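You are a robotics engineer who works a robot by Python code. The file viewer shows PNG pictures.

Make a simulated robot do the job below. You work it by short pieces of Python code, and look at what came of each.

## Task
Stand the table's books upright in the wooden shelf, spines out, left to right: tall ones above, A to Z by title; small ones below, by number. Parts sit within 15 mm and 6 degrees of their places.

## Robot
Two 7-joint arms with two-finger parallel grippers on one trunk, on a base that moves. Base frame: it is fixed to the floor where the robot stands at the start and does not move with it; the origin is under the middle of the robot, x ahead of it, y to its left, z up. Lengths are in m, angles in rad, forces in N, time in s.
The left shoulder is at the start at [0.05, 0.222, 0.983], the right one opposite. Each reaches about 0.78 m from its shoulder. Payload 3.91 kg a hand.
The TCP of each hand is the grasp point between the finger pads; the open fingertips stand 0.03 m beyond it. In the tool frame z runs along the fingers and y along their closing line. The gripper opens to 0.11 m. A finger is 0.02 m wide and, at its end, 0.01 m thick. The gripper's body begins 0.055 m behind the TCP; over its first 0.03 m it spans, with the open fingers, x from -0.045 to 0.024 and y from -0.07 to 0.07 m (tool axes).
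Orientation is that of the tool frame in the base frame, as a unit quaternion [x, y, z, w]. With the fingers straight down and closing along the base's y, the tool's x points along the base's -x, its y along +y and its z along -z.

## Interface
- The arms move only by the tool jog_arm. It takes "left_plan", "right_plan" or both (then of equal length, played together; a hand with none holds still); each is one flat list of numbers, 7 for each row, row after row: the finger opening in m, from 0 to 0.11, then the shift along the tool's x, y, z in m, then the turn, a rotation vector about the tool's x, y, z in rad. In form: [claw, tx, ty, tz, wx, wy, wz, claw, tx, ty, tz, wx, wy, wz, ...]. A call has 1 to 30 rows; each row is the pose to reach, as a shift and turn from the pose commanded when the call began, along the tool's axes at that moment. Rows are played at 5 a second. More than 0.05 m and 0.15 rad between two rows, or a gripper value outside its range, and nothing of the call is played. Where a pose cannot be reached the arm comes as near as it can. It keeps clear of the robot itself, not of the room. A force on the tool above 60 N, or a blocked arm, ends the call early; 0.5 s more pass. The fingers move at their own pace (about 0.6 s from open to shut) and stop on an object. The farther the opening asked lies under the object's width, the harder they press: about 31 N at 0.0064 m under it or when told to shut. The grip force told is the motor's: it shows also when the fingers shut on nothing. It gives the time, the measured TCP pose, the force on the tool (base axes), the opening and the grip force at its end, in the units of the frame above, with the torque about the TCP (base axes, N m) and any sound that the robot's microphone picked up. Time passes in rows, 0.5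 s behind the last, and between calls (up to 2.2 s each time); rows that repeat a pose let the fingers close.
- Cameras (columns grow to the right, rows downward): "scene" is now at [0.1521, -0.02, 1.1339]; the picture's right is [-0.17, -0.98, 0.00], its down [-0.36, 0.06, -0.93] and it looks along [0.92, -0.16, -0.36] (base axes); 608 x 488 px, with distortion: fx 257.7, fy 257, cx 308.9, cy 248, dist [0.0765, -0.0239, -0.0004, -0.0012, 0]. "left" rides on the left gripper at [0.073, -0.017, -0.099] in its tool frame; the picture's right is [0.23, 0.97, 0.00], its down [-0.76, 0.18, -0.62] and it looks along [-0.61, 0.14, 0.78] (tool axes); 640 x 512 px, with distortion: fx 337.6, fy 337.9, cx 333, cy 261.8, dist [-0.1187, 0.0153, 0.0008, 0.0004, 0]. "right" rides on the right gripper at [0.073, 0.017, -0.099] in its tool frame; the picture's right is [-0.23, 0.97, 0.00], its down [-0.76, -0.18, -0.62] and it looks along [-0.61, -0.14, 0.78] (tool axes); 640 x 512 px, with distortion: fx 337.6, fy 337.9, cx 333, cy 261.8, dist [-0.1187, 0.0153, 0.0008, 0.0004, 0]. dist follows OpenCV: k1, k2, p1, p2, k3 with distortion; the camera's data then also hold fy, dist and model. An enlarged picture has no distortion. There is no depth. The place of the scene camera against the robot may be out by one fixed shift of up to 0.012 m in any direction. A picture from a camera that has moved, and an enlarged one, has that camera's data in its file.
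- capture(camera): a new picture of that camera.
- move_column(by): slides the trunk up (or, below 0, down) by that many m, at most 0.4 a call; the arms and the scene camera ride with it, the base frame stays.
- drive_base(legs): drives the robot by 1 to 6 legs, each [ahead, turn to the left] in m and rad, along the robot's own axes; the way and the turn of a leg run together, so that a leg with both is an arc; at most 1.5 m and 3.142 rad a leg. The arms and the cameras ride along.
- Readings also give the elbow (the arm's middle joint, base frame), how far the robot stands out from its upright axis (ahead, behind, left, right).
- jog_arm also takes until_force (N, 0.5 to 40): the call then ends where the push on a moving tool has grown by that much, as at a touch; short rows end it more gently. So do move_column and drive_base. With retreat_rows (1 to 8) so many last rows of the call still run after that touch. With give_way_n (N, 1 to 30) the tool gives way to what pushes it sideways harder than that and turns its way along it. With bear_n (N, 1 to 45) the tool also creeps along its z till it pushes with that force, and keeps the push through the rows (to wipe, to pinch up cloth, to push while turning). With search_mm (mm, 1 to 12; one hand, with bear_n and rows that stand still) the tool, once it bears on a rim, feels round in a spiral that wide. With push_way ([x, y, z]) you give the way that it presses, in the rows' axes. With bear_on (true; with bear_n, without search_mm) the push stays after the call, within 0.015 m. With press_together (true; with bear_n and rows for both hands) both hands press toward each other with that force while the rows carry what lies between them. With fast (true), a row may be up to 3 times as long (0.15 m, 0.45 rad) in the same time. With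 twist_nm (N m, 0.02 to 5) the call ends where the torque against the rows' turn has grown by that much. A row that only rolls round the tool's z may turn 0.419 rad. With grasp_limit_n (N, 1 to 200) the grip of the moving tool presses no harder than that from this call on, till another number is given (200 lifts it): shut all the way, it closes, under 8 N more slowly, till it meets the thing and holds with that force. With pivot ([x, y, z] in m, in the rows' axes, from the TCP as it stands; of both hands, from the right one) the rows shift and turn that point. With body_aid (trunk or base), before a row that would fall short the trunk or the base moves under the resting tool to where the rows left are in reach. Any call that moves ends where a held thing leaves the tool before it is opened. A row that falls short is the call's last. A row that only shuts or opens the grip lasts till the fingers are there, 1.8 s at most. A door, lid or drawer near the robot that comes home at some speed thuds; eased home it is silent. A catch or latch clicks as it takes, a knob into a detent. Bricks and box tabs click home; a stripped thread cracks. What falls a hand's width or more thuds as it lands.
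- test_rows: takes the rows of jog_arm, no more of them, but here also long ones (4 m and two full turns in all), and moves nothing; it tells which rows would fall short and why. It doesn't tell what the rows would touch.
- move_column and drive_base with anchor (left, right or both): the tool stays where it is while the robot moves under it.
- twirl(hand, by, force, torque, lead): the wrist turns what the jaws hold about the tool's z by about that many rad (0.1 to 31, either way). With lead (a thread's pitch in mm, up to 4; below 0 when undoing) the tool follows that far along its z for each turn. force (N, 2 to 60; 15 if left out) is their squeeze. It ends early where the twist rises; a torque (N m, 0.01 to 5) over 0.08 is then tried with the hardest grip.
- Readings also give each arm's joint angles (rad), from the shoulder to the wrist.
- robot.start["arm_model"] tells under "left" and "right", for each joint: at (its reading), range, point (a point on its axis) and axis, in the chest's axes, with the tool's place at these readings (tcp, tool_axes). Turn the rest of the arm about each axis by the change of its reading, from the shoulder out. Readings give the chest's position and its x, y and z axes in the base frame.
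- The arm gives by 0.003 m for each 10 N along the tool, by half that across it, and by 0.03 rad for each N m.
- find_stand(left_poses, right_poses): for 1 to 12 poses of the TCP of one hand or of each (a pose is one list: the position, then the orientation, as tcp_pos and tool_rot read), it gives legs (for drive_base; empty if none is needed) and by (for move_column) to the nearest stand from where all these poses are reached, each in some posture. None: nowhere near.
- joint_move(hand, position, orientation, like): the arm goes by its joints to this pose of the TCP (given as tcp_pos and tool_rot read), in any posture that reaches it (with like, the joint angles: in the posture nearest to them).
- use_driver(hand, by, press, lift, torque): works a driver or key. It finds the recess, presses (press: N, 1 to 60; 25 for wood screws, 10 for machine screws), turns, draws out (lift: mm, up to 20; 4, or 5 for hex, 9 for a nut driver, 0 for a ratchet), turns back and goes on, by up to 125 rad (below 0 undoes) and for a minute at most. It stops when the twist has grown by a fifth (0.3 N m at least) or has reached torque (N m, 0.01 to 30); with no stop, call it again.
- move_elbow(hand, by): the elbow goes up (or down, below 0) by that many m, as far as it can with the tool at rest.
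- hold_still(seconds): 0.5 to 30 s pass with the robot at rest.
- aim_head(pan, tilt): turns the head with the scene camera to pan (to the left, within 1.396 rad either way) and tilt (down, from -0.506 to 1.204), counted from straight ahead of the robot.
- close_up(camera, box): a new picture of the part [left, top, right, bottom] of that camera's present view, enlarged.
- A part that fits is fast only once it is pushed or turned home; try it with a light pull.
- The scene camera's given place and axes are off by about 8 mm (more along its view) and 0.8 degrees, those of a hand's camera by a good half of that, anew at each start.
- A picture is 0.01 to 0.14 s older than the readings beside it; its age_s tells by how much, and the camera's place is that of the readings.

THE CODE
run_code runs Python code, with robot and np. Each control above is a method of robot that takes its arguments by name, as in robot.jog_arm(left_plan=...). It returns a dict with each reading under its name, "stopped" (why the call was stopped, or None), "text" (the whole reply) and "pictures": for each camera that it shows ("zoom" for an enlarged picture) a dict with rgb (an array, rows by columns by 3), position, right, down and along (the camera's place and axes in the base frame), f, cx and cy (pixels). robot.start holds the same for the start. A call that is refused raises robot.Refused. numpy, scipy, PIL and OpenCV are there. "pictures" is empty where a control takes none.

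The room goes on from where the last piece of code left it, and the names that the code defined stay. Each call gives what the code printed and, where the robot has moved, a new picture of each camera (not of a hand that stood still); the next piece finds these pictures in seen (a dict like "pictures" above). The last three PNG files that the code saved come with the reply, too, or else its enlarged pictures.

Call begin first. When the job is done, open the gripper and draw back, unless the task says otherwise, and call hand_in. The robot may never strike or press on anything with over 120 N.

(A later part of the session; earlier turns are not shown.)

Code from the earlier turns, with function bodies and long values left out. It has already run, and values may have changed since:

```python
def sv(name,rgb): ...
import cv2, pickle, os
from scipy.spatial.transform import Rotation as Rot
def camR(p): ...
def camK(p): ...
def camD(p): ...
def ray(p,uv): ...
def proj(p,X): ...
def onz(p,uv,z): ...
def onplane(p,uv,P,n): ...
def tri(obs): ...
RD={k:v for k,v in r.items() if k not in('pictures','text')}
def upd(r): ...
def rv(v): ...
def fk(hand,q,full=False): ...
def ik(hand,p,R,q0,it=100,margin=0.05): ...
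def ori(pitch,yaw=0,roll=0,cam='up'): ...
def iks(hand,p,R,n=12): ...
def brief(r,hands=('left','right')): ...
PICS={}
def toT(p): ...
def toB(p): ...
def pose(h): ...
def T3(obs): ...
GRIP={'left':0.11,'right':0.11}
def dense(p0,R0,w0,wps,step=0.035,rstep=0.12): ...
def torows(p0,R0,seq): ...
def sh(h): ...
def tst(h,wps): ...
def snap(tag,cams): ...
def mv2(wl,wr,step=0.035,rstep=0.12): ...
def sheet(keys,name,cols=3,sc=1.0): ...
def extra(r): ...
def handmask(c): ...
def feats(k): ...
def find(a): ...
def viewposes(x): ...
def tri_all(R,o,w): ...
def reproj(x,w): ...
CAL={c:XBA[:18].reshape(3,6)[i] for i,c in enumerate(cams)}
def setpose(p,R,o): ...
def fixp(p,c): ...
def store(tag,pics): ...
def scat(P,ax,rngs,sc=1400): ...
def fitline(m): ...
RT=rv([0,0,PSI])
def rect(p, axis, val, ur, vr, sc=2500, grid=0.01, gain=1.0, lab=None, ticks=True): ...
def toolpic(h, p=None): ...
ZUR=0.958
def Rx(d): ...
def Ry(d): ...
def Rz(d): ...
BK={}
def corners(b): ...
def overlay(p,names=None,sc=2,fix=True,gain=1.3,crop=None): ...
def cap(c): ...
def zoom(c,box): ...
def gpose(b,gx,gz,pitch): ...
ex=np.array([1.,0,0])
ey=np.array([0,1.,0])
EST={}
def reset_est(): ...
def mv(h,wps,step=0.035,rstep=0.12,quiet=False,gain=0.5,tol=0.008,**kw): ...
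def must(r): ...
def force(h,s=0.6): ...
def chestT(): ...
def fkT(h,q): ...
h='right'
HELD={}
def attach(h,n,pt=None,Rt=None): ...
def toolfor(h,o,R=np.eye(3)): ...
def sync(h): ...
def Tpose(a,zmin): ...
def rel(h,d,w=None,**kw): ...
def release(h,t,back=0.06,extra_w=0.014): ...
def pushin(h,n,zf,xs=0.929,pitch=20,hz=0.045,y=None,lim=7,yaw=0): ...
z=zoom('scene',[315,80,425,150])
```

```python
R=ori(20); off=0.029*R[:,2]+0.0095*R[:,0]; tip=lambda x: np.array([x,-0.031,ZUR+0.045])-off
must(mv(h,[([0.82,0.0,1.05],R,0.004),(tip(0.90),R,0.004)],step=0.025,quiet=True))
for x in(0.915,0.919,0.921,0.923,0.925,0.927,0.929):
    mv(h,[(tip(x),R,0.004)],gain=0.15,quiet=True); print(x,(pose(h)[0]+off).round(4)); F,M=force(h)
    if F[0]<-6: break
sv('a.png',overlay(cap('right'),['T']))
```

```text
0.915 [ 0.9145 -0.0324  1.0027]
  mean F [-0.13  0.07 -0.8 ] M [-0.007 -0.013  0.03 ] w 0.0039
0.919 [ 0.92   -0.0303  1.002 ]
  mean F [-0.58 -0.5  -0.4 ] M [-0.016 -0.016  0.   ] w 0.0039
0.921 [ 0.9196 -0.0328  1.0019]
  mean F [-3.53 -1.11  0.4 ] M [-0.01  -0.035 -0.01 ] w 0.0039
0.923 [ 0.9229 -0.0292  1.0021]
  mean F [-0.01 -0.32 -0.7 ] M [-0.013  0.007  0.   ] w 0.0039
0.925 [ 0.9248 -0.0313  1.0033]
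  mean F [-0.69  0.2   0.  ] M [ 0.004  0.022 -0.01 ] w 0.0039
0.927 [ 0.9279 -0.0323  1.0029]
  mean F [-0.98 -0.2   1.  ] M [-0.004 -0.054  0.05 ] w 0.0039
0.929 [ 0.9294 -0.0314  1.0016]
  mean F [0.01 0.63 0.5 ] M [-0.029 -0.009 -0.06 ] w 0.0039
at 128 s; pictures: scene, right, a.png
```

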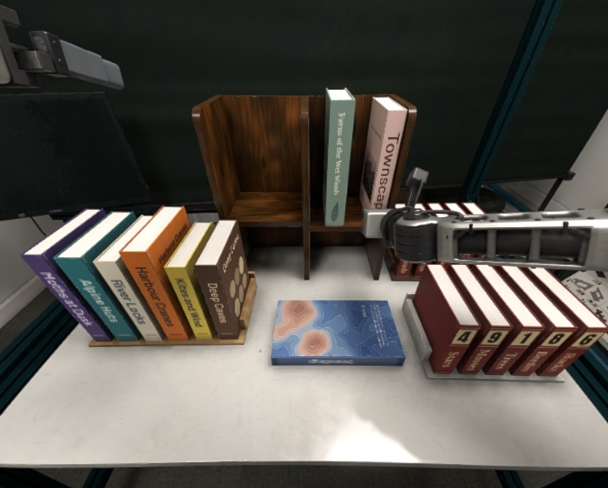

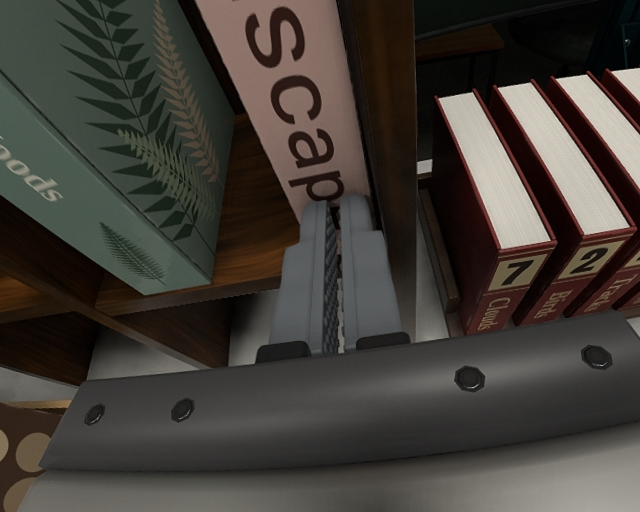

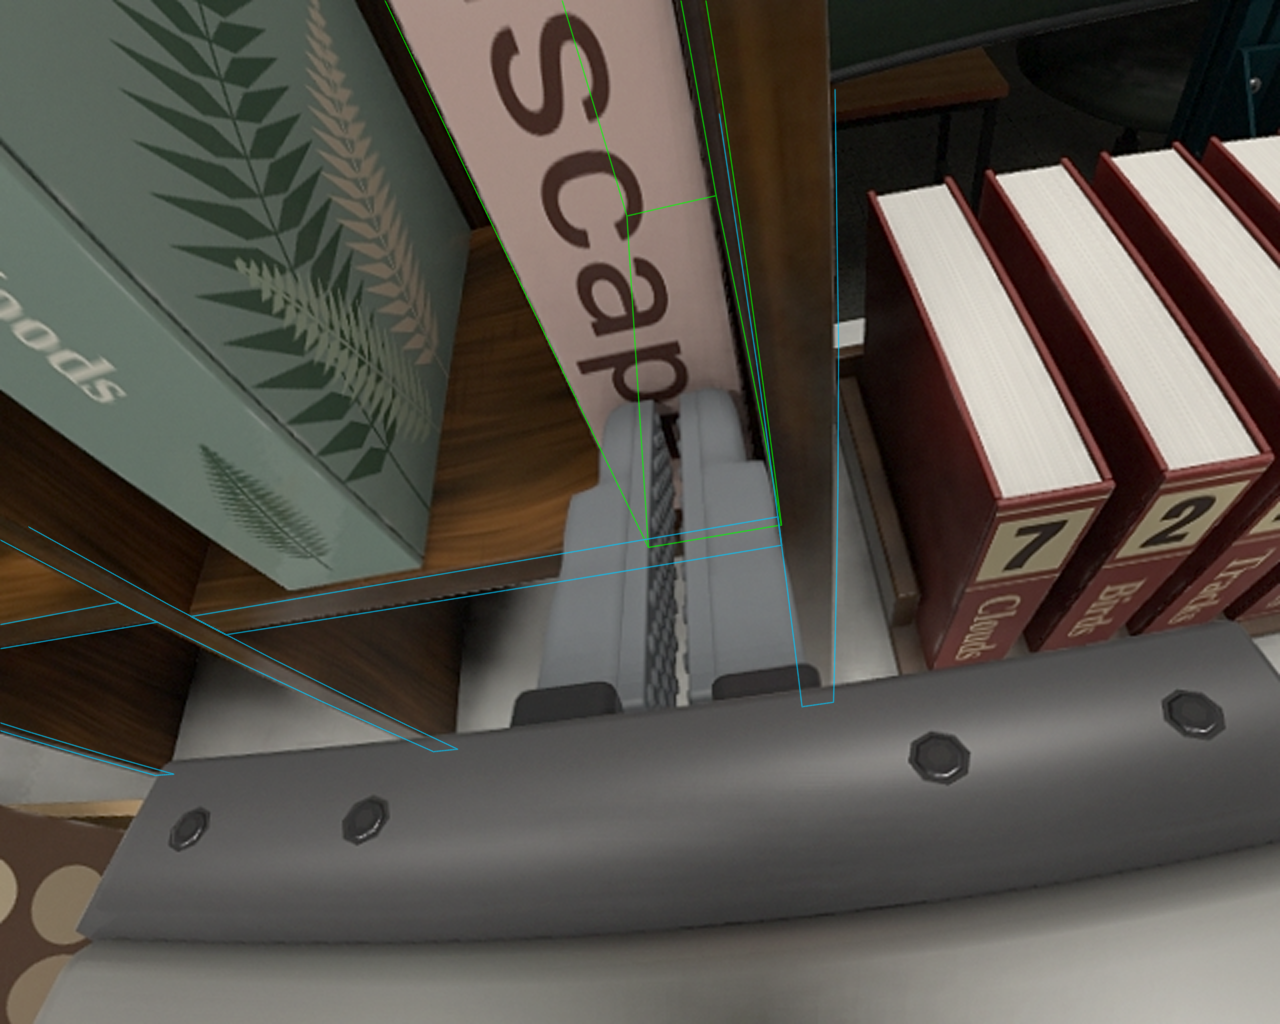

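```python
BK['T']['o']=np.array([0.929,-0.032,ZUR])
must(rel('right',[-0.08,0,0.03],quiet=True))
PARK={'right':([0.70,-0.12,1.25],ori(20)),'left':([0.70,0.40,1.25],ori(20))}
must(mv('right',[PARK['right']],quiet=True))
def fine(h,p,R,w=None,n=3,tol=0.0009):
    for i in range(n):
        must(mv(h,[(p,R,w)],quiet=True,gain=0.45))
        if np.abs(EST[h][0]-p).max()<tol*0.6: break
def gapview(h,n,w,z0,z1,sc=5000):
    b=BK[n]; y=b['o'][1]; p=cap(h); yt=pose(h)[0][1]
    im=rect(p,'X',b['o'][0],(y+0.055,y-0.055),(z1,z0),sc=sc,gain=1.5,lab=str(n))
    for s in(-1,1):
        for d in(w/2,w/2+0.0095):
            u=int(round((y+0.055-(yt+s*d))*sc)); cv2.line(im,(u,im.shape[0]//3),(u,2*im.shape[0]//3),(255,0,255),1)
    return im
def pregrasp(h,n,gz,pitch,gx=None,back=0.040,via=None):
    b=BK[n]; gx=-0.002-0.01*np.sin(np.radians(pitch)) if gx is None else gx
    pg,Rg=gpose(b,gx,gz,pitch); w=b['d'][1]+0.005
    must(mv(h,(via or [])+[(pg-back*ex,Rg,w)],quiet=True)); fine(h,pg-back*ex,Rg,w); sh(h)
    return pg,Rg,w
h='left'
print(tst(h,[([0.66,0.40,1.1],ori(20)),([0.69,0.404,0.925],ori(20)),([0.73,0.404,0.925],None),([0.73,0.404,1.19],None),([0.75,0.165,1.19],None),([0.75,0.165,1.115],None),([0.89,0.165,1.115],None),([0.90,0.165,1.02],None)]))
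pg,Rg,w=pregrasp(h,'H',0.135,20,via=[([0.66,0.40,1.12],ori(20),0.047),([0.66,0.404,0.96],ori(20))])
sv('a.png',gapview(h,'H',w,0.85,0.99))
```

```text
left hand would fall short: row 1, 2, 3, 4, 5, 6 (row 1: joint 4 at its end (1 is at the shoulder); short by 0.031 m and 0.017 rad; another posture of the arm reaches the last pose; with body_aid the robot looks for a place from which the rows are in reach)
  note: left hand out of reach, approached as far as the arm can: row 2 (row 2: joint 4 at its end (1 is at the shoulder); short by 0.007 m and 0.0 rad)
  !! stopped None err 0.2911 0.052
Traceback (most recent call last):
  File "code32", line 24, in <module>
    pg,Rg,w=pregrasp(h,'H',0.135,20,via=[([0.66,0.40,1.12],ori(20),0.047),([0.66,0.404,0.96],ori(20))])
            ~~~~~~~~^^^^^^^^^^^^^^^^^^^^^^^^^^^^^^^^^^^^^^^^^^^^^^^^^^^^^^^^^^^^^^^^^^^^^^^^^^^^^^^^^^^
  File "code32", line 20, in pregrasp
    must(mv(h,(via or [])+[(pg-back*ex,Rg,w)],quiet=True)); fine(h,pg-back*ex,Rg,w); sh(h)
    ~~~~^^^^^^^^^^^^^^^^^^^^^^^^^^^^^^^^^^^^^^^^^^^^^^^^^^
  File "code20", line 22, in must
    if not r['ok']: raise RuntimeError('move fell short')
                    ^^^^^^^^^^^^^^^^^^^^^^^^^^^^^^^^^^^^^
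RuntimeError: move fell short
at 132 s; pictures: scene, right, left
```

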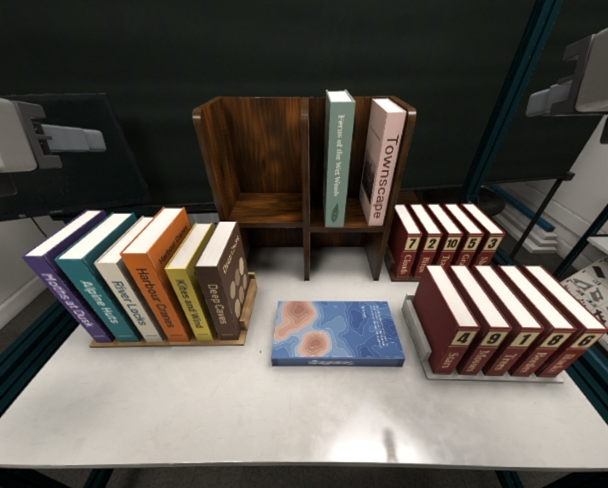

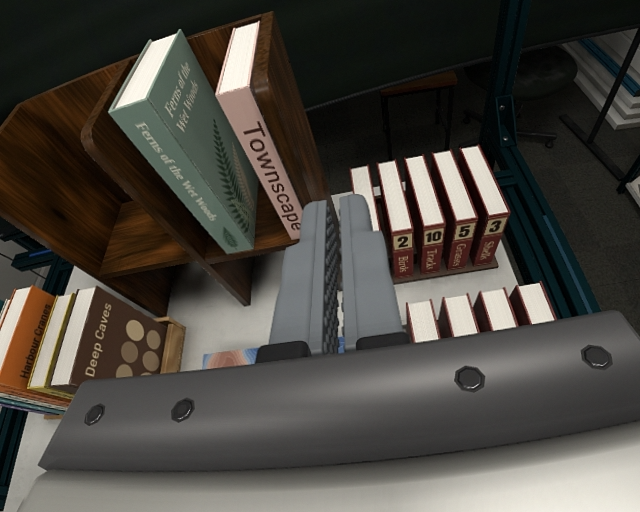

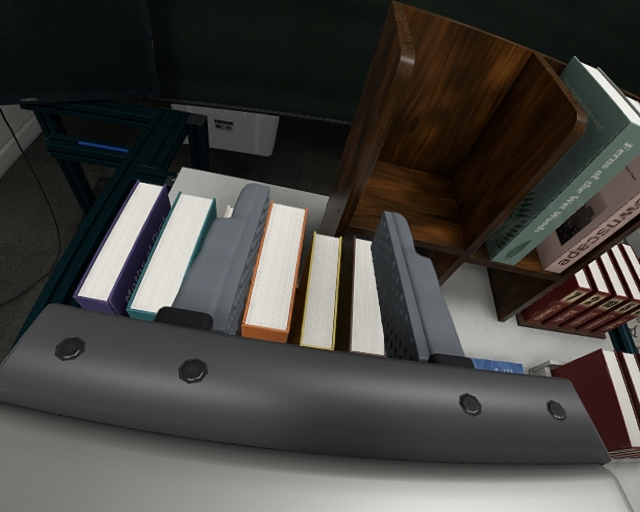

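```python
def drive(legs):
    r=upd(robot.drive_base(legs=legs)); extra(r); reset_est()
    c,Rc=chestT(); print('  drive stopped:',r['stopped'],'chest',c.round(3),'heading',round(float(np.degrees(np.arctan2(Rc[1,0],Rc[0,0]))),1)); return r
def column(by):
    r=upd(robot.move_column(by=by)); extra(r); reset_est(); print('  column',r['stopped'],RD['chest position'])
def go(h,wps,**kw):
    p0,R0=EST[h]; seq=dense(p0,R0,GRIP[h],wps,0.06,0.2)
    if len(seq)>30: seq=dense(p0,R0,GRIP[h],wps,0.2,0.5)
    t=robot.test_rows(**{h+'_plan':torows(p0,R0,seq)})['text']
    if 'every row is in reach' not in t: raise RuntimeError('would fall short: '+t)
    return must(mv(h,wps,**kw))
def pregrasp(h,n,gz,pitch,gx=None,back=0.040,via=None):
    b=BK[n]; gx=-0.002-0.01*np.sin(np.radians(pitch)) if gx is None else gx
    pg,Rg=gpose(b,gx,gz,pitch); w=b['d'][1]+0.005
    go(h,(via or [])+[(pg-back*ex,Rg,w)],quiet=True); fine(h,pg-back*ex,Rg,w); sh(h)
    return pg,Rg,w
drive([[-0.03,0]])
h='left'
go(h,[([0.69,0.404,1.15],ori(30),0.047)])
print(tst(h,[([0.685,0.404,0.925],ori(30)),([0.73,0.404,0.925],None),([0.73,0.404,1.19],None),([0.75,0.165,1.19],None),([0.75,0.165,1.115],None),([0.89,0.165,1.115],None),([0.90,0.165,1.02],None),([0.90,0.04,1.0],None)]))
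pg,Rg,w=pregrasp(h,'H',0.14,30,via=[([0.685,0.404,1.08],ori(30))])
sv('a.png',gapview(h,'H',w,0.85,0.99))
```

```text
drive stopped: None chest [0.237 0.119 1.165] heading 0.0
  left T [0.6893 0.4044 1.1515] z [ 0.865  0.001 -0.501] y [ 0.002 -1.     0.002] w 0.0471 gf 0.2 F [-0.3 -0.4 -0.2] M [-0.02 -0.02  0.02] q [ 1.77  1.4  -1.43  2.37  0.95 -1.21 -2.06] elb [0.36 0.63 1.18]
every row is in reach
  left T [0.686  0.4037 0.9304] z [ 0.865 -0.    -0.503] y [ 0.    -1.     0.001] w 0.0471 gf 0.0 F [-0.5  0.8  0.4] M [ 0.02 -0.    0.  ] q [ 1.22  1.33 -1.78  2.28 -0.04 -0.95 -1.5 ] elb [0.37 0.63 1.13]
at 138 s; pictures: scene, right, left, a.png
```

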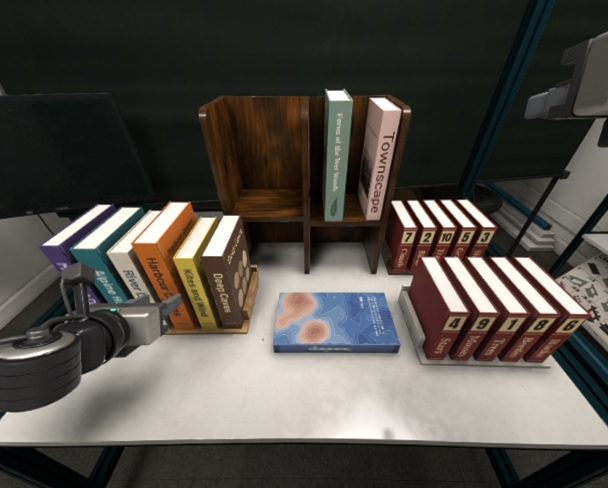

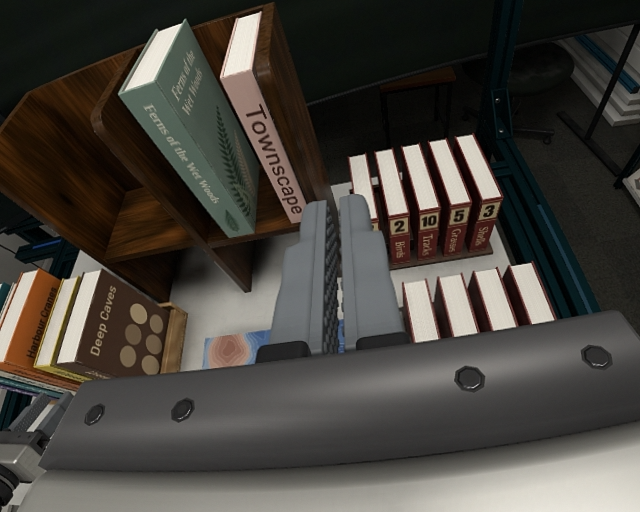

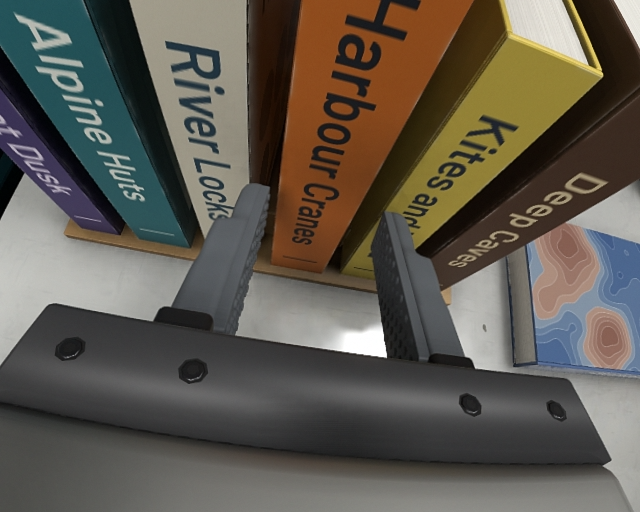

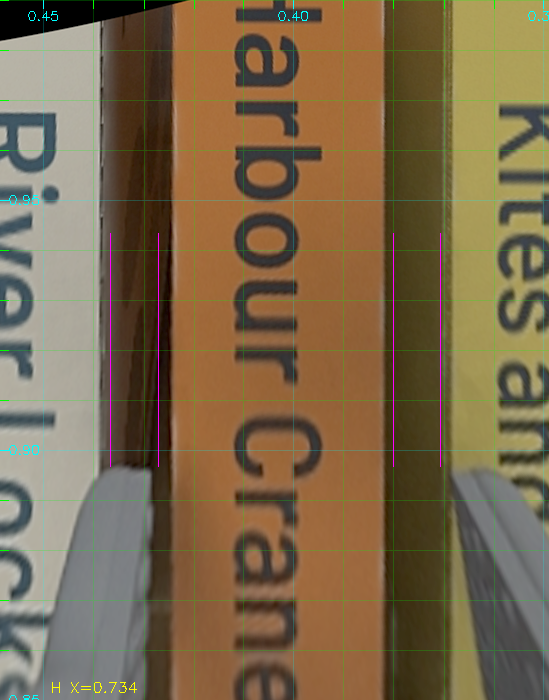

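```python
def grasp(h,n,pg,Rg,w,dy=0.0):
    pg=pg+dy*ey
    must(mv(h,[(pg,Rg,w)],step=0.005,until_force=4,quiet=True,gain=0.3))
    must(mv(h,[(pg,Rg,0.0),(pg,Rg,0.0)],gain=0.3))
    p,R=EST[h]; b=BK[n]; b['o']=b['o']+R[:,1]*np.dot(p-b['o'],R[:,1]); attach(h,n)
    PICS['g0'+h[0]]=cap(h)
def slip(h):
    a=cv2.cvtColor(PICS['g0'+h[0]]['rgb'],cv2.COLOR_RGB2GRAY); p=cap(h); b=cv2.cvtColor(p['rgb'],cv2.COLOR_RGB2GRAY)
    n,ot,Rb=HELD[h]; bk=BK[n]; pt,Rt=pose(h); d,t,hh=bk['d']
    C=np.array([pt+Rt@(ot+Rb@np.array([0,y,z])) for y,z in((-t*.42,0.02),(t*.42,0.02),(t*.42,hh),(-t*.42,hh))])
    Q=np.vstack([np.linspace(C[i],C[(i+1)%4],20) for i in range(4)]); Xc=(toB(Q)-p['position'])@camR(p); Q=Q[(Xc[:,2]>0.02)&(np.hypot(Xc[:,0],Xc[:,1])<1.3*Xc[:,2])]
    m=np.zeros((512,640),np.uint8); cv2.fillConvexPoly(m,cv2.convexHull(proj(p,toB(Q)).astype('int32')),255); m[320:]=0
    f=cv2.goodFeaturesToTrack(a,40,0.1,6,mask=m)
    if f is None: print('  slip: no features'); return
    nrm=lambda x: np.clip((x-x[m>0].mean())/x[m>0].std()*40+128,0,255).astype('uint8')
    g,st,_=cv2.calcOpticalFlowPyrLK(nrm(a.astype(float)),nrm(b.astype(float)),f,None,winSize=(17,17),maxLevel=2); dd=(g-f)[st[:,0]==1,0]
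    print('  slip px',np.median(dd,0).round(2),len(dd)); return np.median(dd,0)
grasp(h,'H',pg,Rg,w,dy=-0.0005)
must(rel(h,[0,0,0.02],step=0.006)); force(h); slip(h)
must(rel(h,[0,0,0.07],step=0.015)); force(h); slip(h); sync(h)
sv('a.png',overlay(zoom('scene',[40,110,280,350]),['H'],sc=2))
```

```text
note: stopped in row 8 (left hand): the force on the tool changed by as much as was asked; the commanded pose now lies on the row's line, as far along as the tool got
  !! stopped stopped in row 8 (left hand): the force on the tool changed by as much as was asked; the commanded pose now lies on the row's line, as far along as the tool got err 0.0144 0.001
Traceback (most recent call last):
  File "code34", line 19, in <module>
    grasp(h,'H',pg,Rg,w,dy=-0.0005)
    ~~~~~^^^^^^^^^^^^^^^^^^^^^^^^^^
  File "code34", line 4, in grasp
    must(mv(h,[(pg,Rg,w)],step=0.005,until_force=4,quiet=True,gain=0.3))
    ~~~~^^^^^^^^^^^^^^^^^^^^^^^^^^^^^^^^^^^^^^^^^^^^^^^^^^^^^^^^^^^^^^^^
  File "code20", line 22, in must
    if not r['ok']: raise RuntimeError('move fell short')
                    ^^^^^^^^^^^^^^^^^^^^^^^^^^^^^^^^^^^^^
RuntimeError: move fell short
at 140 s; pictures: scene, left
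```

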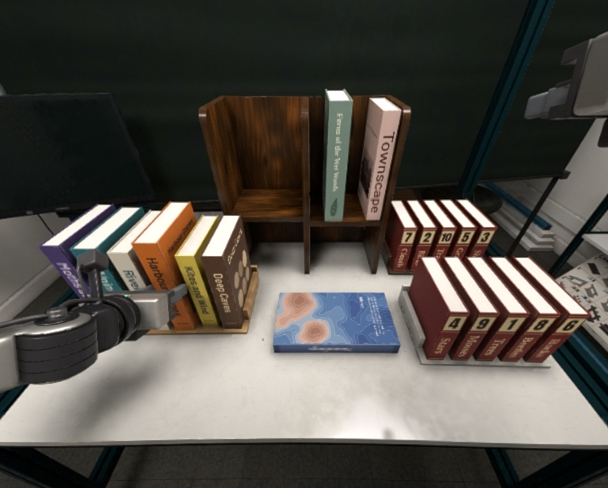

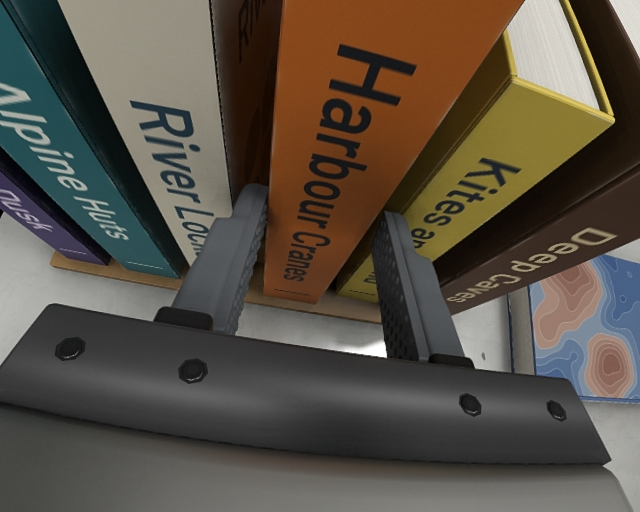

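```python
sh(h); force(h,1.0)
sv('a.png',np.hstack([gapview(h,'H',w,0.80,1.0,sc=4000),rect(cap(h),'X',0.734,(0.52,0.28),(1.0,0.80),sc=4000,gain=1.5)]))
sv('b.png',overlay(zoom('scene',[30,180,270,372]),['H','R','K'],sc=2))
```

```text
left T [0.7128 0.4026 0.9322] z [ 0.866 -0.    -0.5  ] y [ 0.    -1.     0.001] w 0.0473 gf 0.2 F [-1.7  0.4  0.1] M [ 0.   -0.01 -0.04] q [ 1.24  1.27 -1.75  2.2   0.02 -0.92 -1.53] elb [0.39 0.62 1.13]
  mean F [-3.24  0.97  1.4 ] M [-0.054 -0.028 -0.04 ] w 0.0473
at 141 s; pictures: scene, a.png, b.png
```

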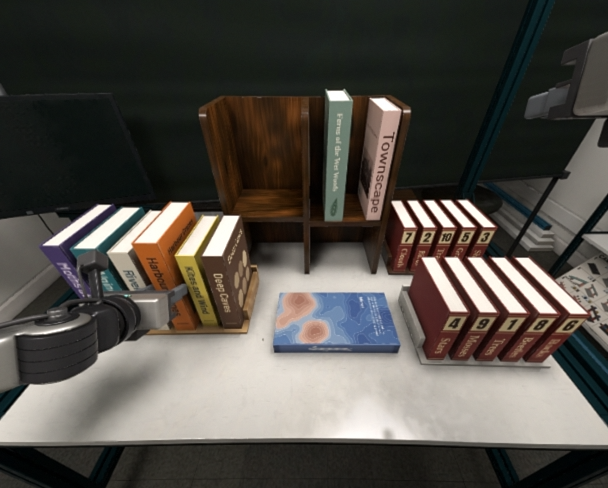

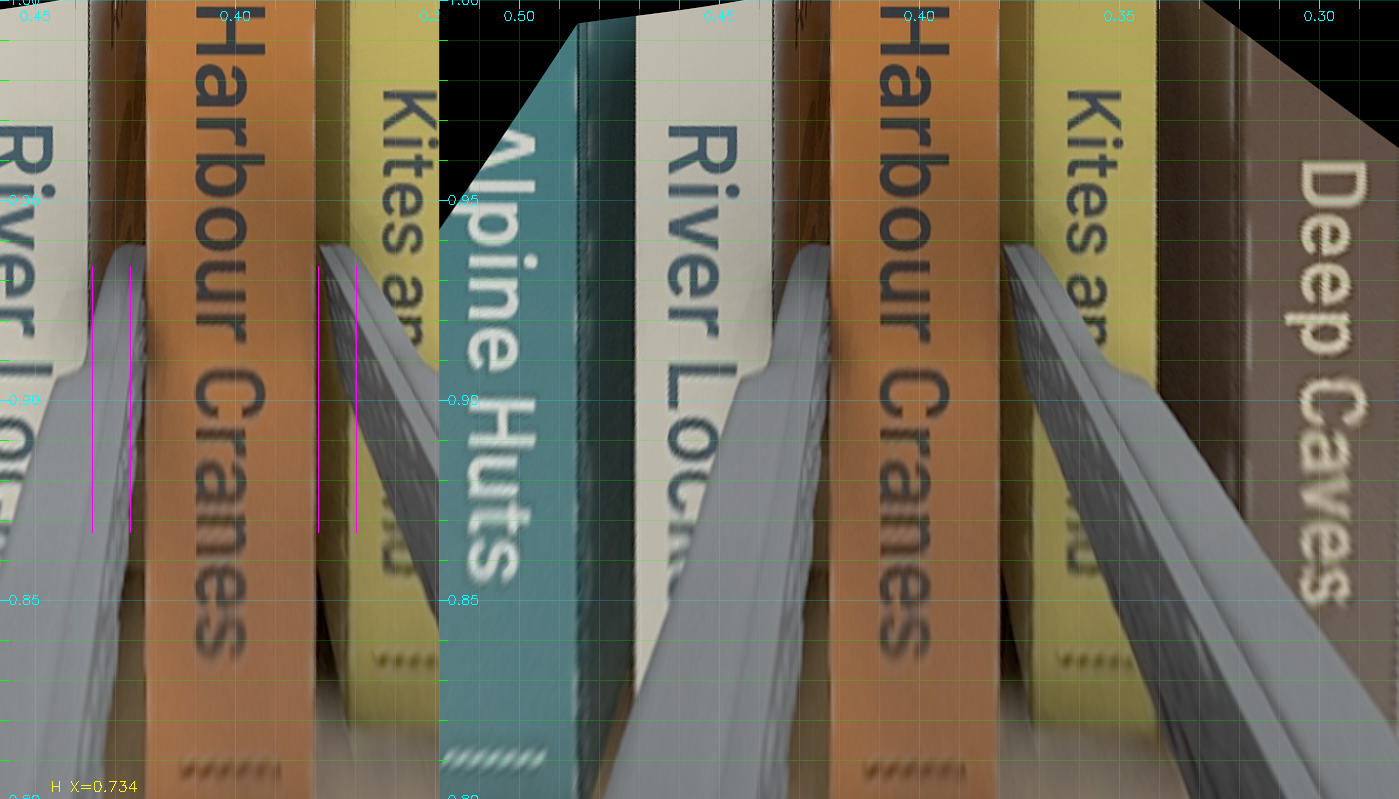

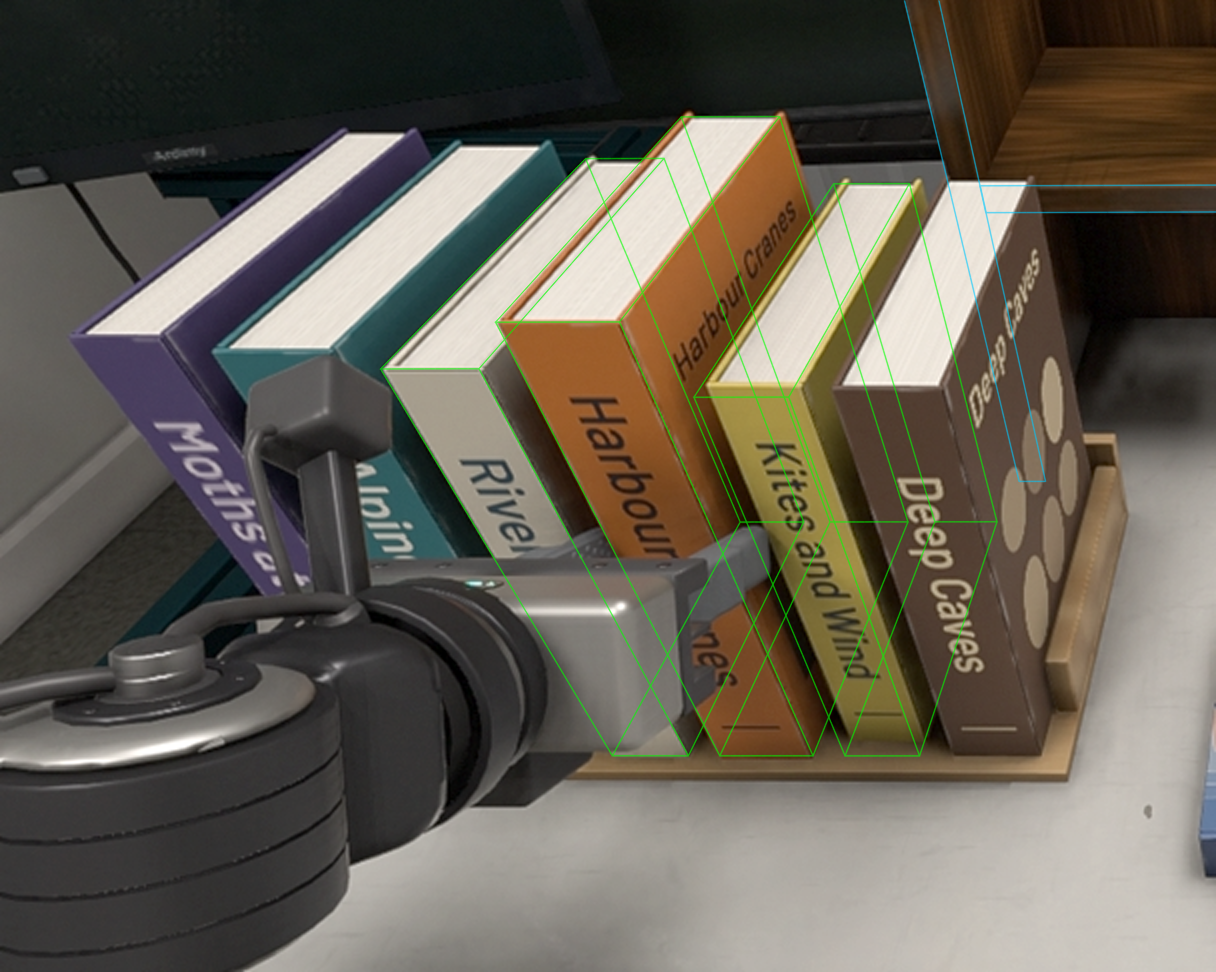

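```python
PICS['hit']=cap(h); posehit=pose(h)
must(rel(h,[-0.022,0,0],step=0.006))
q=toolpic(h); print(toT(q['position']))
sv('a.png',np.vstack([rect(q,'X',x_,(0.06,-0.06),(0.045,-0.03),sc=8000,gain=1.5,lab=h) for x_ in(0.010,0.0125)]))
sv('b.png',np.hstack([gapview(h,'H',w,0.85,1.0,sc=5000),rect(cap(h),'X',0.742,(0.40,0.30),(1.0,0.85),sc=5000,gain=1.5)]))
```

```text
left T [0.6925 0.4028 0.93  ] z [ 0.866  0.001 -0.5  ] y [ 0.002 -1.     0.002] w 0.0474 gf 0.1 F [-0.   0.4  0.2] M [-0.01 -0.01  0.  ] q [ 1.21  1.32 -1.76  2.26 -0.03 -0.95 -1.5 ] elb [0.38 0.62 1.13]
[ 0.0724 -0.011  -0.0949]
at 143 s; pictures: scene, left, a.png, b.png
```

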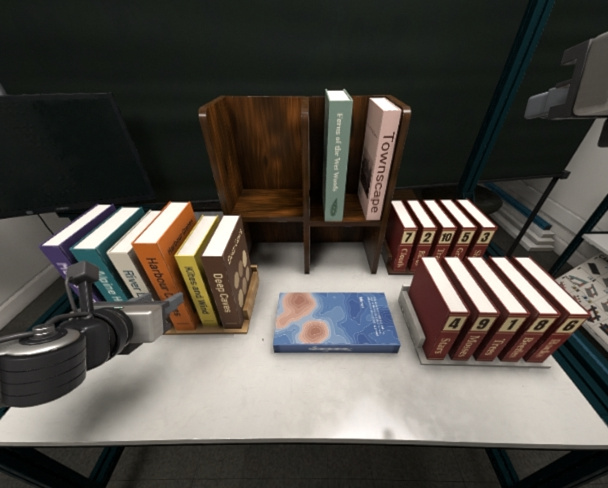

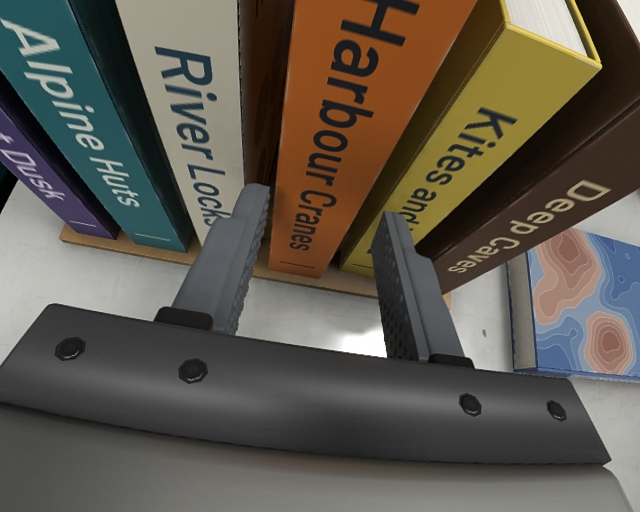

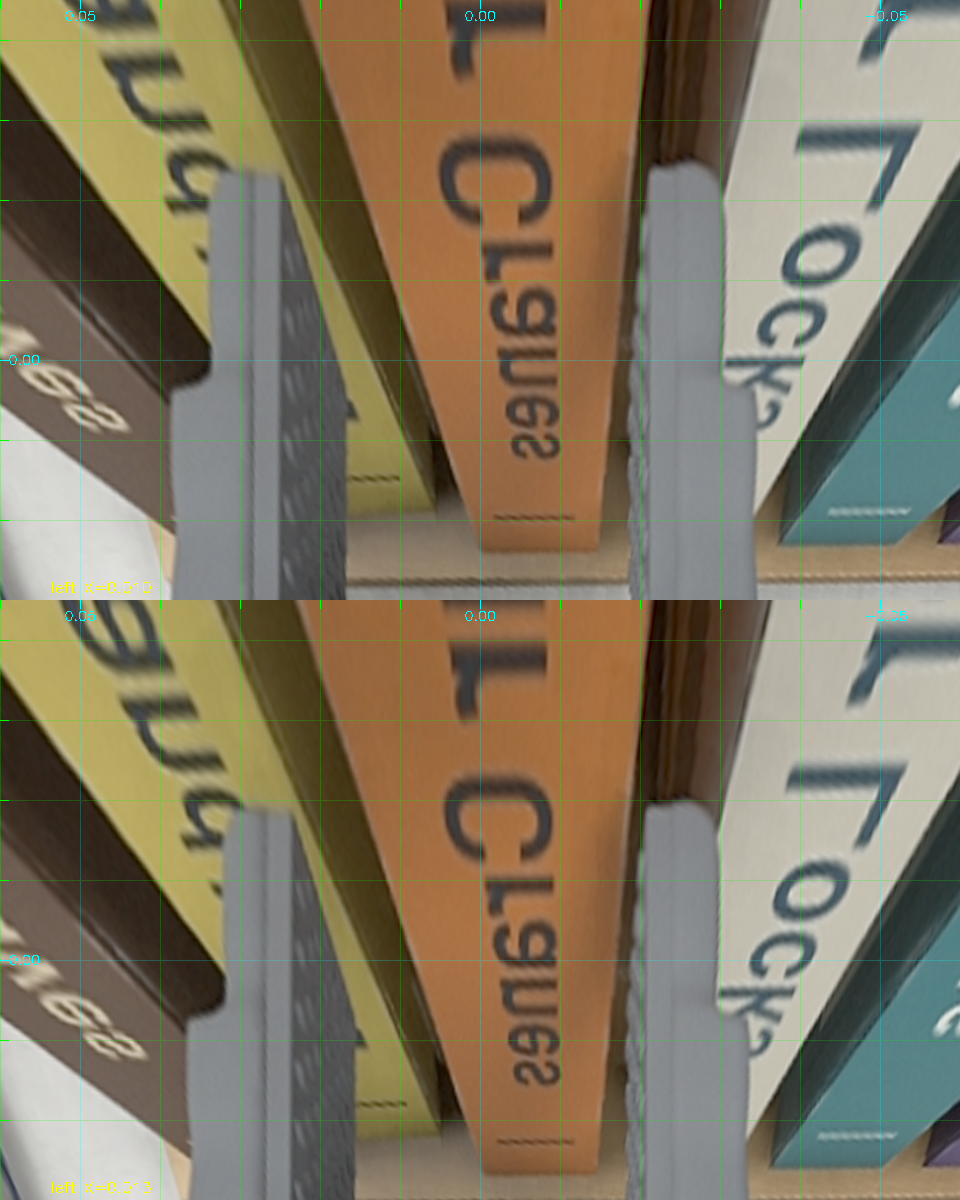

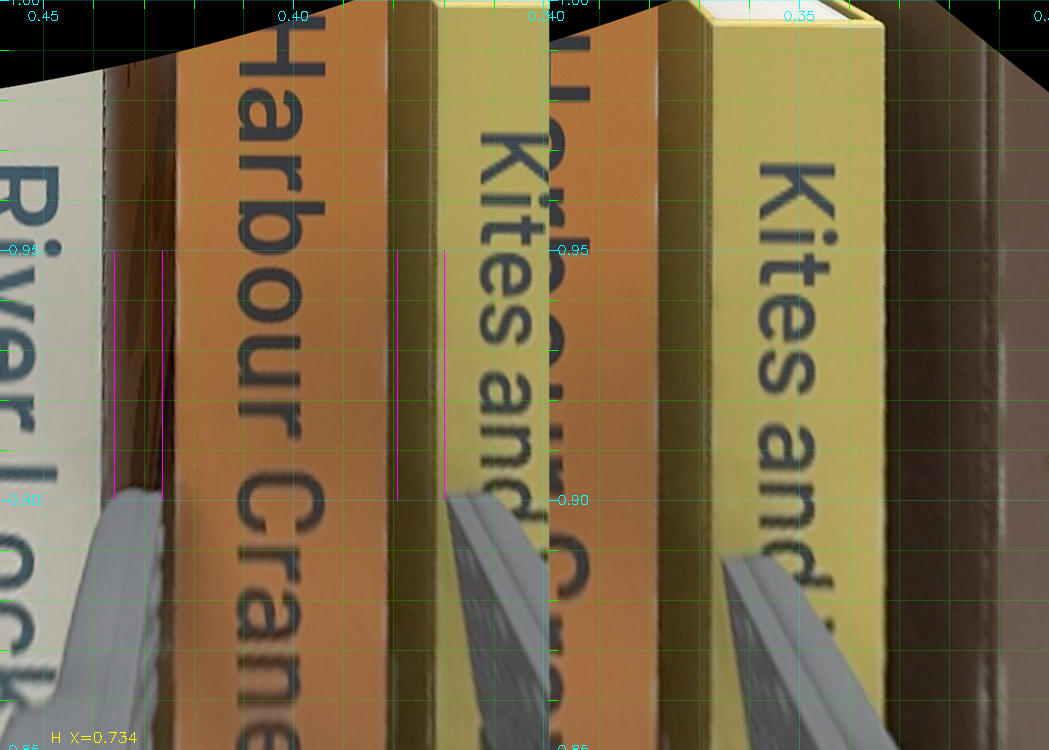

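```python
r=robot.capture(camera='left'); print([k for k in r if k!='pictures'], r['text'][:400])
def intool(r,h):
    p=r['pictures'][h]; pt=np.array(r[h+'_tcp_pos']); Rt=Rot.from_quat(r[h+'_tool_rot']).as_matrix(); return Rt.T@(np.array(p['position'])-pt),Rt.T@camR(p)
for i in range(3):
    r=robot.capture(camera='left'); print(r['pictures']['left']['position'],r.get('left_tcp_pos'),RD['left_tcp_pos'])
    r=upd(robot.hold_still(seconds=0.5)); print('   still',r['left_tcp_pos'])
r=robot.jog_arm(left_plan=[GRIP['left'],0,0,0,0,0,0]); print(r['pictures'].keys(), r['left_tcp_pos']); upd(r)
r=robot.capture(camera='left'); print(r['pictures']['left']['position'],r.get('left_tcp_pos'))
for k in('left','right'): print(intool(robot.start,k))
```

```text
['stopped', 'text', 'taken'] taken
[0.7382 0.2058 1.0413] None [0.7814, 0.1767, 0.93]
   still [0.7812, 0.1768, 0.9301]
[0.7381 0.2059 1.0415] None [0.7812, 0.1768, 0.9301]
   still [0.7813, 0.1768, 0.9302]
[0.7381 0.2059 1.0416] None [0.7813, 0.1768, 0.9302]
   still [0.7813, 0.1768, 0.9302]
dict_keys([]) [0.7813, 0.1767, 0.9301]
[0.7381 0.2059 1.0415] None
(array([ 0.0734, -0.0173, -0.0991]), array([[ 0.2279, -0.7612, -0.6072],
       [ 0.9737,  0.1784,  0.1418],
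       [ 0.0005, -0.6235,  0.7818]]))
(array([ 0.0724,  0.0167, -0.0998]), array([[-0.2263, -0.7605, -0.6086],
       [ 0.9741, -0.1767, -0.1413],
       [-0.    , -0.6248,  0.7808]]))
at 144 s; pictures: scene
```

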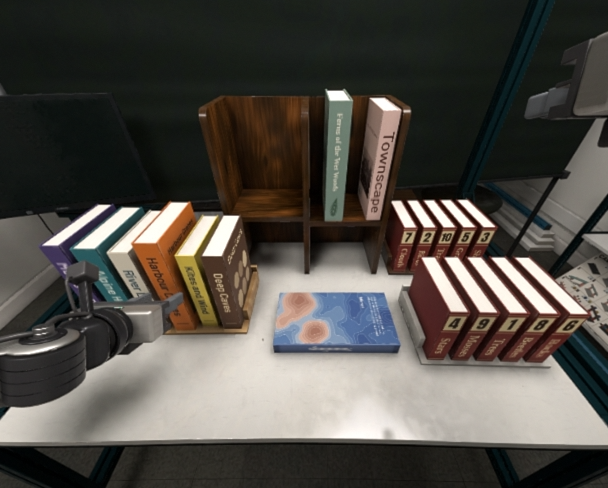

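```python
def nomR(h):
    s=1 if h=='left' else -1
    r_=np.array([0.2279*s,0.9737,0]); a=np.array([-0.6079,0.1422*s,0.7812]); a/=np.linalg.norm(a); r_-=a*(a@r_); r_/=np.linalg.norm(r_)
    return np.array([r_,np.cross(a,r_),a]).T
CIT={h:(np.array([0.073,-0.017 if h=='left' else 0.017,-0.099])+nomR(h)@CAL[h][:3],nomR(h)@rv(CAL[h][3:])) for h in('left','right')}
print(CIT['left'][0],CIT['right'][0])
def pictcp(p):
    c,Rc=CIT[p['cam']]; Rt=camR(p)@Rc.T; return toT(p['position']-Rt@c),RT.T@Rt
def profile(p,X,y0,y1,z0,z1,sc=10000):
    im=rect(p,'X',X,(y0,y1),(z1,z0),sc=sc,grid=10).astype(float)[12:,:]
    ys=y0+np.sign(y1-y0)*np.arange(im.shape[1])/sc; pr=np.median(im,0); return ys,pr
def spine_y(p,n,z0,z1,rngy=0.004):
    b=BK[n]; y=b['o'][1]; t=b['d'][1]; ys,pr=profile(p,b['o'][0],y-0.04,y+0.04,z0,z1)
    from scipy.ndimage import gaussian_filter1d as gf
    g=np.linalg.norm(gf(np.sqrt(pr),3,axis=0,order=1),axis=1)
    best=max(((np.sqrt(np.interp(y+s+tt/2,ys,g))+np.sqrt(np.interp(y+s-tt/2,ys,g)),s,tt) for s in np.arange(-rngy,rngy,0.0001) for tt in np.arange(t-0.0012,t+0.0012,0.0002)))
    return y+best[1],best[2]
def gapview(h,n,w,z0,z1,sc=5000,p=None,yb=None):
    b=BK[n]; y=b['o'][1]; p=cap(h) if p is None else p; yt=pictcp(p)[0][1]
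    im=rect(p,'X',b['o'][0],(y+0.05,y-0.05),(z1,z0),sc=sc,gain=1.5,lab=str(n),grid=0.05); H=im.shape[0]
    for s in(-1,1):
        for d in(w/2,w/2+0.010):
            u=int(round((y+0.05-(yt+s*d))*sc)); cv2.line(im,(u,H//4),(u,H//2),(255,0,255),1)
        if yb is not None:
            u=int(round((y+0.05-(yb[0]+s*yb[1]/2))*sc)); cv2.line(im,(u,25),(u,H//5),(0,255,0),1)
    return im
p=PICS['hit']; print('hit: tcp from pic',pictcp(p)[0],'reading',posehit[0],'spine',spine_y(p,'H',0.945,0.98))
p=cap(h); yb=spine_y(p,'H',0.92,0.96); print('now: tcp from pic',pictcp(p)[0],'reading',pose(h)[0],'spine',yb)
sv('a.png',np.hstack([gapview(h,'H',w,0.88,0.99,p=PICS['hit']),gapview(h,'H',w,0.88,0.99,p=p,yb=yb)]))
```

```text
[ 0.074  -0.0132 -0.095 ] [ 0.0733  0.0147 -0.0939]
hit: tcp from pic [0.7128 0.3994 0.9319] reading [0.7129 0.4027 0.9321] spine (np.float64(0.4012), np.float64(0.042199999999999994))
now: tcp from pic [0.6914 0.4009 0.9286] reading [0.6924 0.4028 0.9301] spine (np.float64(0.4025), np.float64(0.04259999999999999))
at 144 s; pictures: a.png
```

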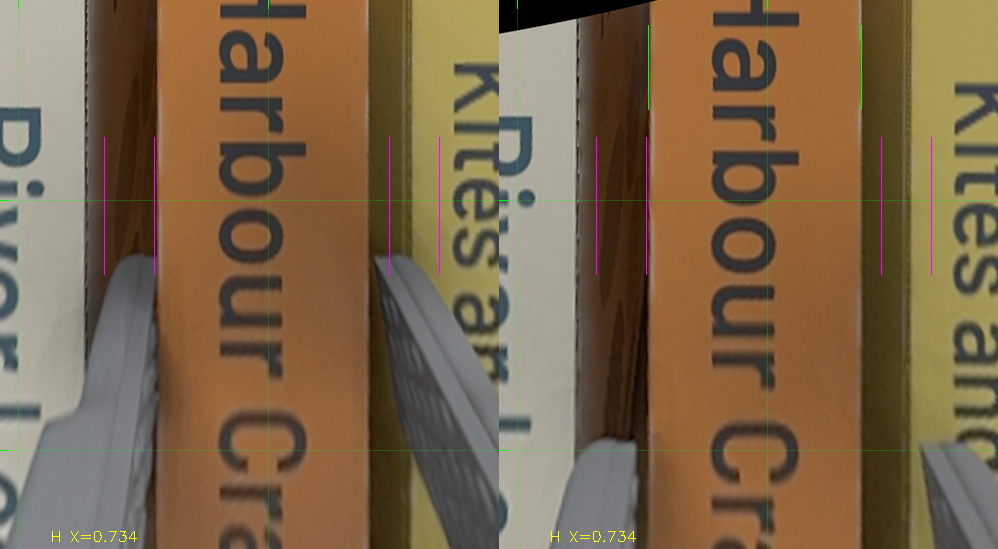

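```python
def aim(h,n,w,dz=(0.0,0.035),tol=0.0004,N=5):
    for i in range(N):
        p=cap(h); pt=pictcp(p)[0]; yb=spine_y(p,n,pt[2]+dz[0],min(pt[2]+dz[1],BK[n]['o'][2]+BK[n]['d'][2]-0.002)); dy=yb[0]-pt[1]
        print('  aim',n,'dy %.4f t %.4f'%(dy,yb[1]),'y %.4f'%yb[0])
        if abs(dy)<tol or i==N-1: break
        must(rel(h,[0,dy*0.9,0],gain=0,quiet=True))
    return p,yb,dy
def grasp(h,n,pg,Rg,w):
    p,R=EST[h]
    must(mv(h,[([pg[0],p[1],p[2]],R,w)],step=0.004,until_force=3,quiet=True,gain=0))
    must(mv(h,[(None,None,0.0),(None,None,0.0)],gain=0.4))
    p,R=EST[h]; b=BK[n]; b['o']=b['o']+R[:,1]*np.dot(p-b['o'],R[:,1]); attach(h,n)
    PICS['g0'+h[0]]=cap(h)
BK['K']['o'][0]=0.742; BK['H']['d']=(0.147,0.0423,0.242)
w=0.0463
p,R=EST[h]; must(mv(h,[([pg[0]-0.030,p[1]+0.001,pg[2]],R,w)],gain=0,quiet=True))
p,yb,dy=aim(h,'H',w); sv('a.png',gapview(h,'H',w,0.88,0.99,p=p,yb=yb))
assert abs(dy)<0.0007
grasp(h,'H',pg,Rg,w)
must(rel(h,[0,0,0.02],step=0.006)); force(h); slip(h)
must(rel(h,[0,0,0.07],step=0.015)); force(h); slip(h); sync(h)
sv('b.png',overlay(zoom('scene',[40,110,280,350]),['H'],sc=2))
```

```text
aim H dy 0.0010 t 0.0423 y 0.4031
  aim H dy -0.0000 t 0.0425 y 0.4033
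  left T [0.7265 0.4049 0.9307] z [ 0.87   0.002 -0.492] y [ 0.002 -1.     0.   ] w 0.0419 gf 31.4 F [-0.1 -0.3  1.5] M [-0.    0.08  0.02] q [ 1.23  1.25 -1.73  2.14  0.03 -0.89 -1.54] elb [0.4  0.61 1.13]
  left T [0.7262 0.4042 0.949 ] z [ 0.864  0.003 -0.503] y [ 0.003 -1.     0.   ] w 0.0419 gf 30.9 F [ 0.4 -0.3 -8.8] M [0.05 0.57 0.06] q [ 1.28  1.27 -1.71  2.18  0.12 -0.92 -1.6 ] elb [0.39 0.62 1.14]
  mean F [-0.66  0.11 -8.3 ] M [0.009 0.506 0.   ] w 0.0419
  slip px [-0.57  0.01] 40
  left T [0.7262 0.4034 1.0195] z [ 0.86  -0.001 -0.511] y [-0.002 -1.    -0.001] w 0.0417 gf 31.3 F [ -0.1  -0.3 -10.2] M [0.04 0.65 0.  ] q [ 1.43  1.32 -1.62  2.26  0.43 -0.98 -1.81] elb [0.38 0.62 1.16]
  mean F [-0.29 -0.09 -9.7 ] M [0.005 0.651 0.03 ] w 0.0417
  slip px [5.43 0.9 ] 39
  book H [0.7328 0.403  0.879 ] rpy [ 0.02  0.11 -0.06]
at 153 s; pictures: scene, left, a.png, b.png
```

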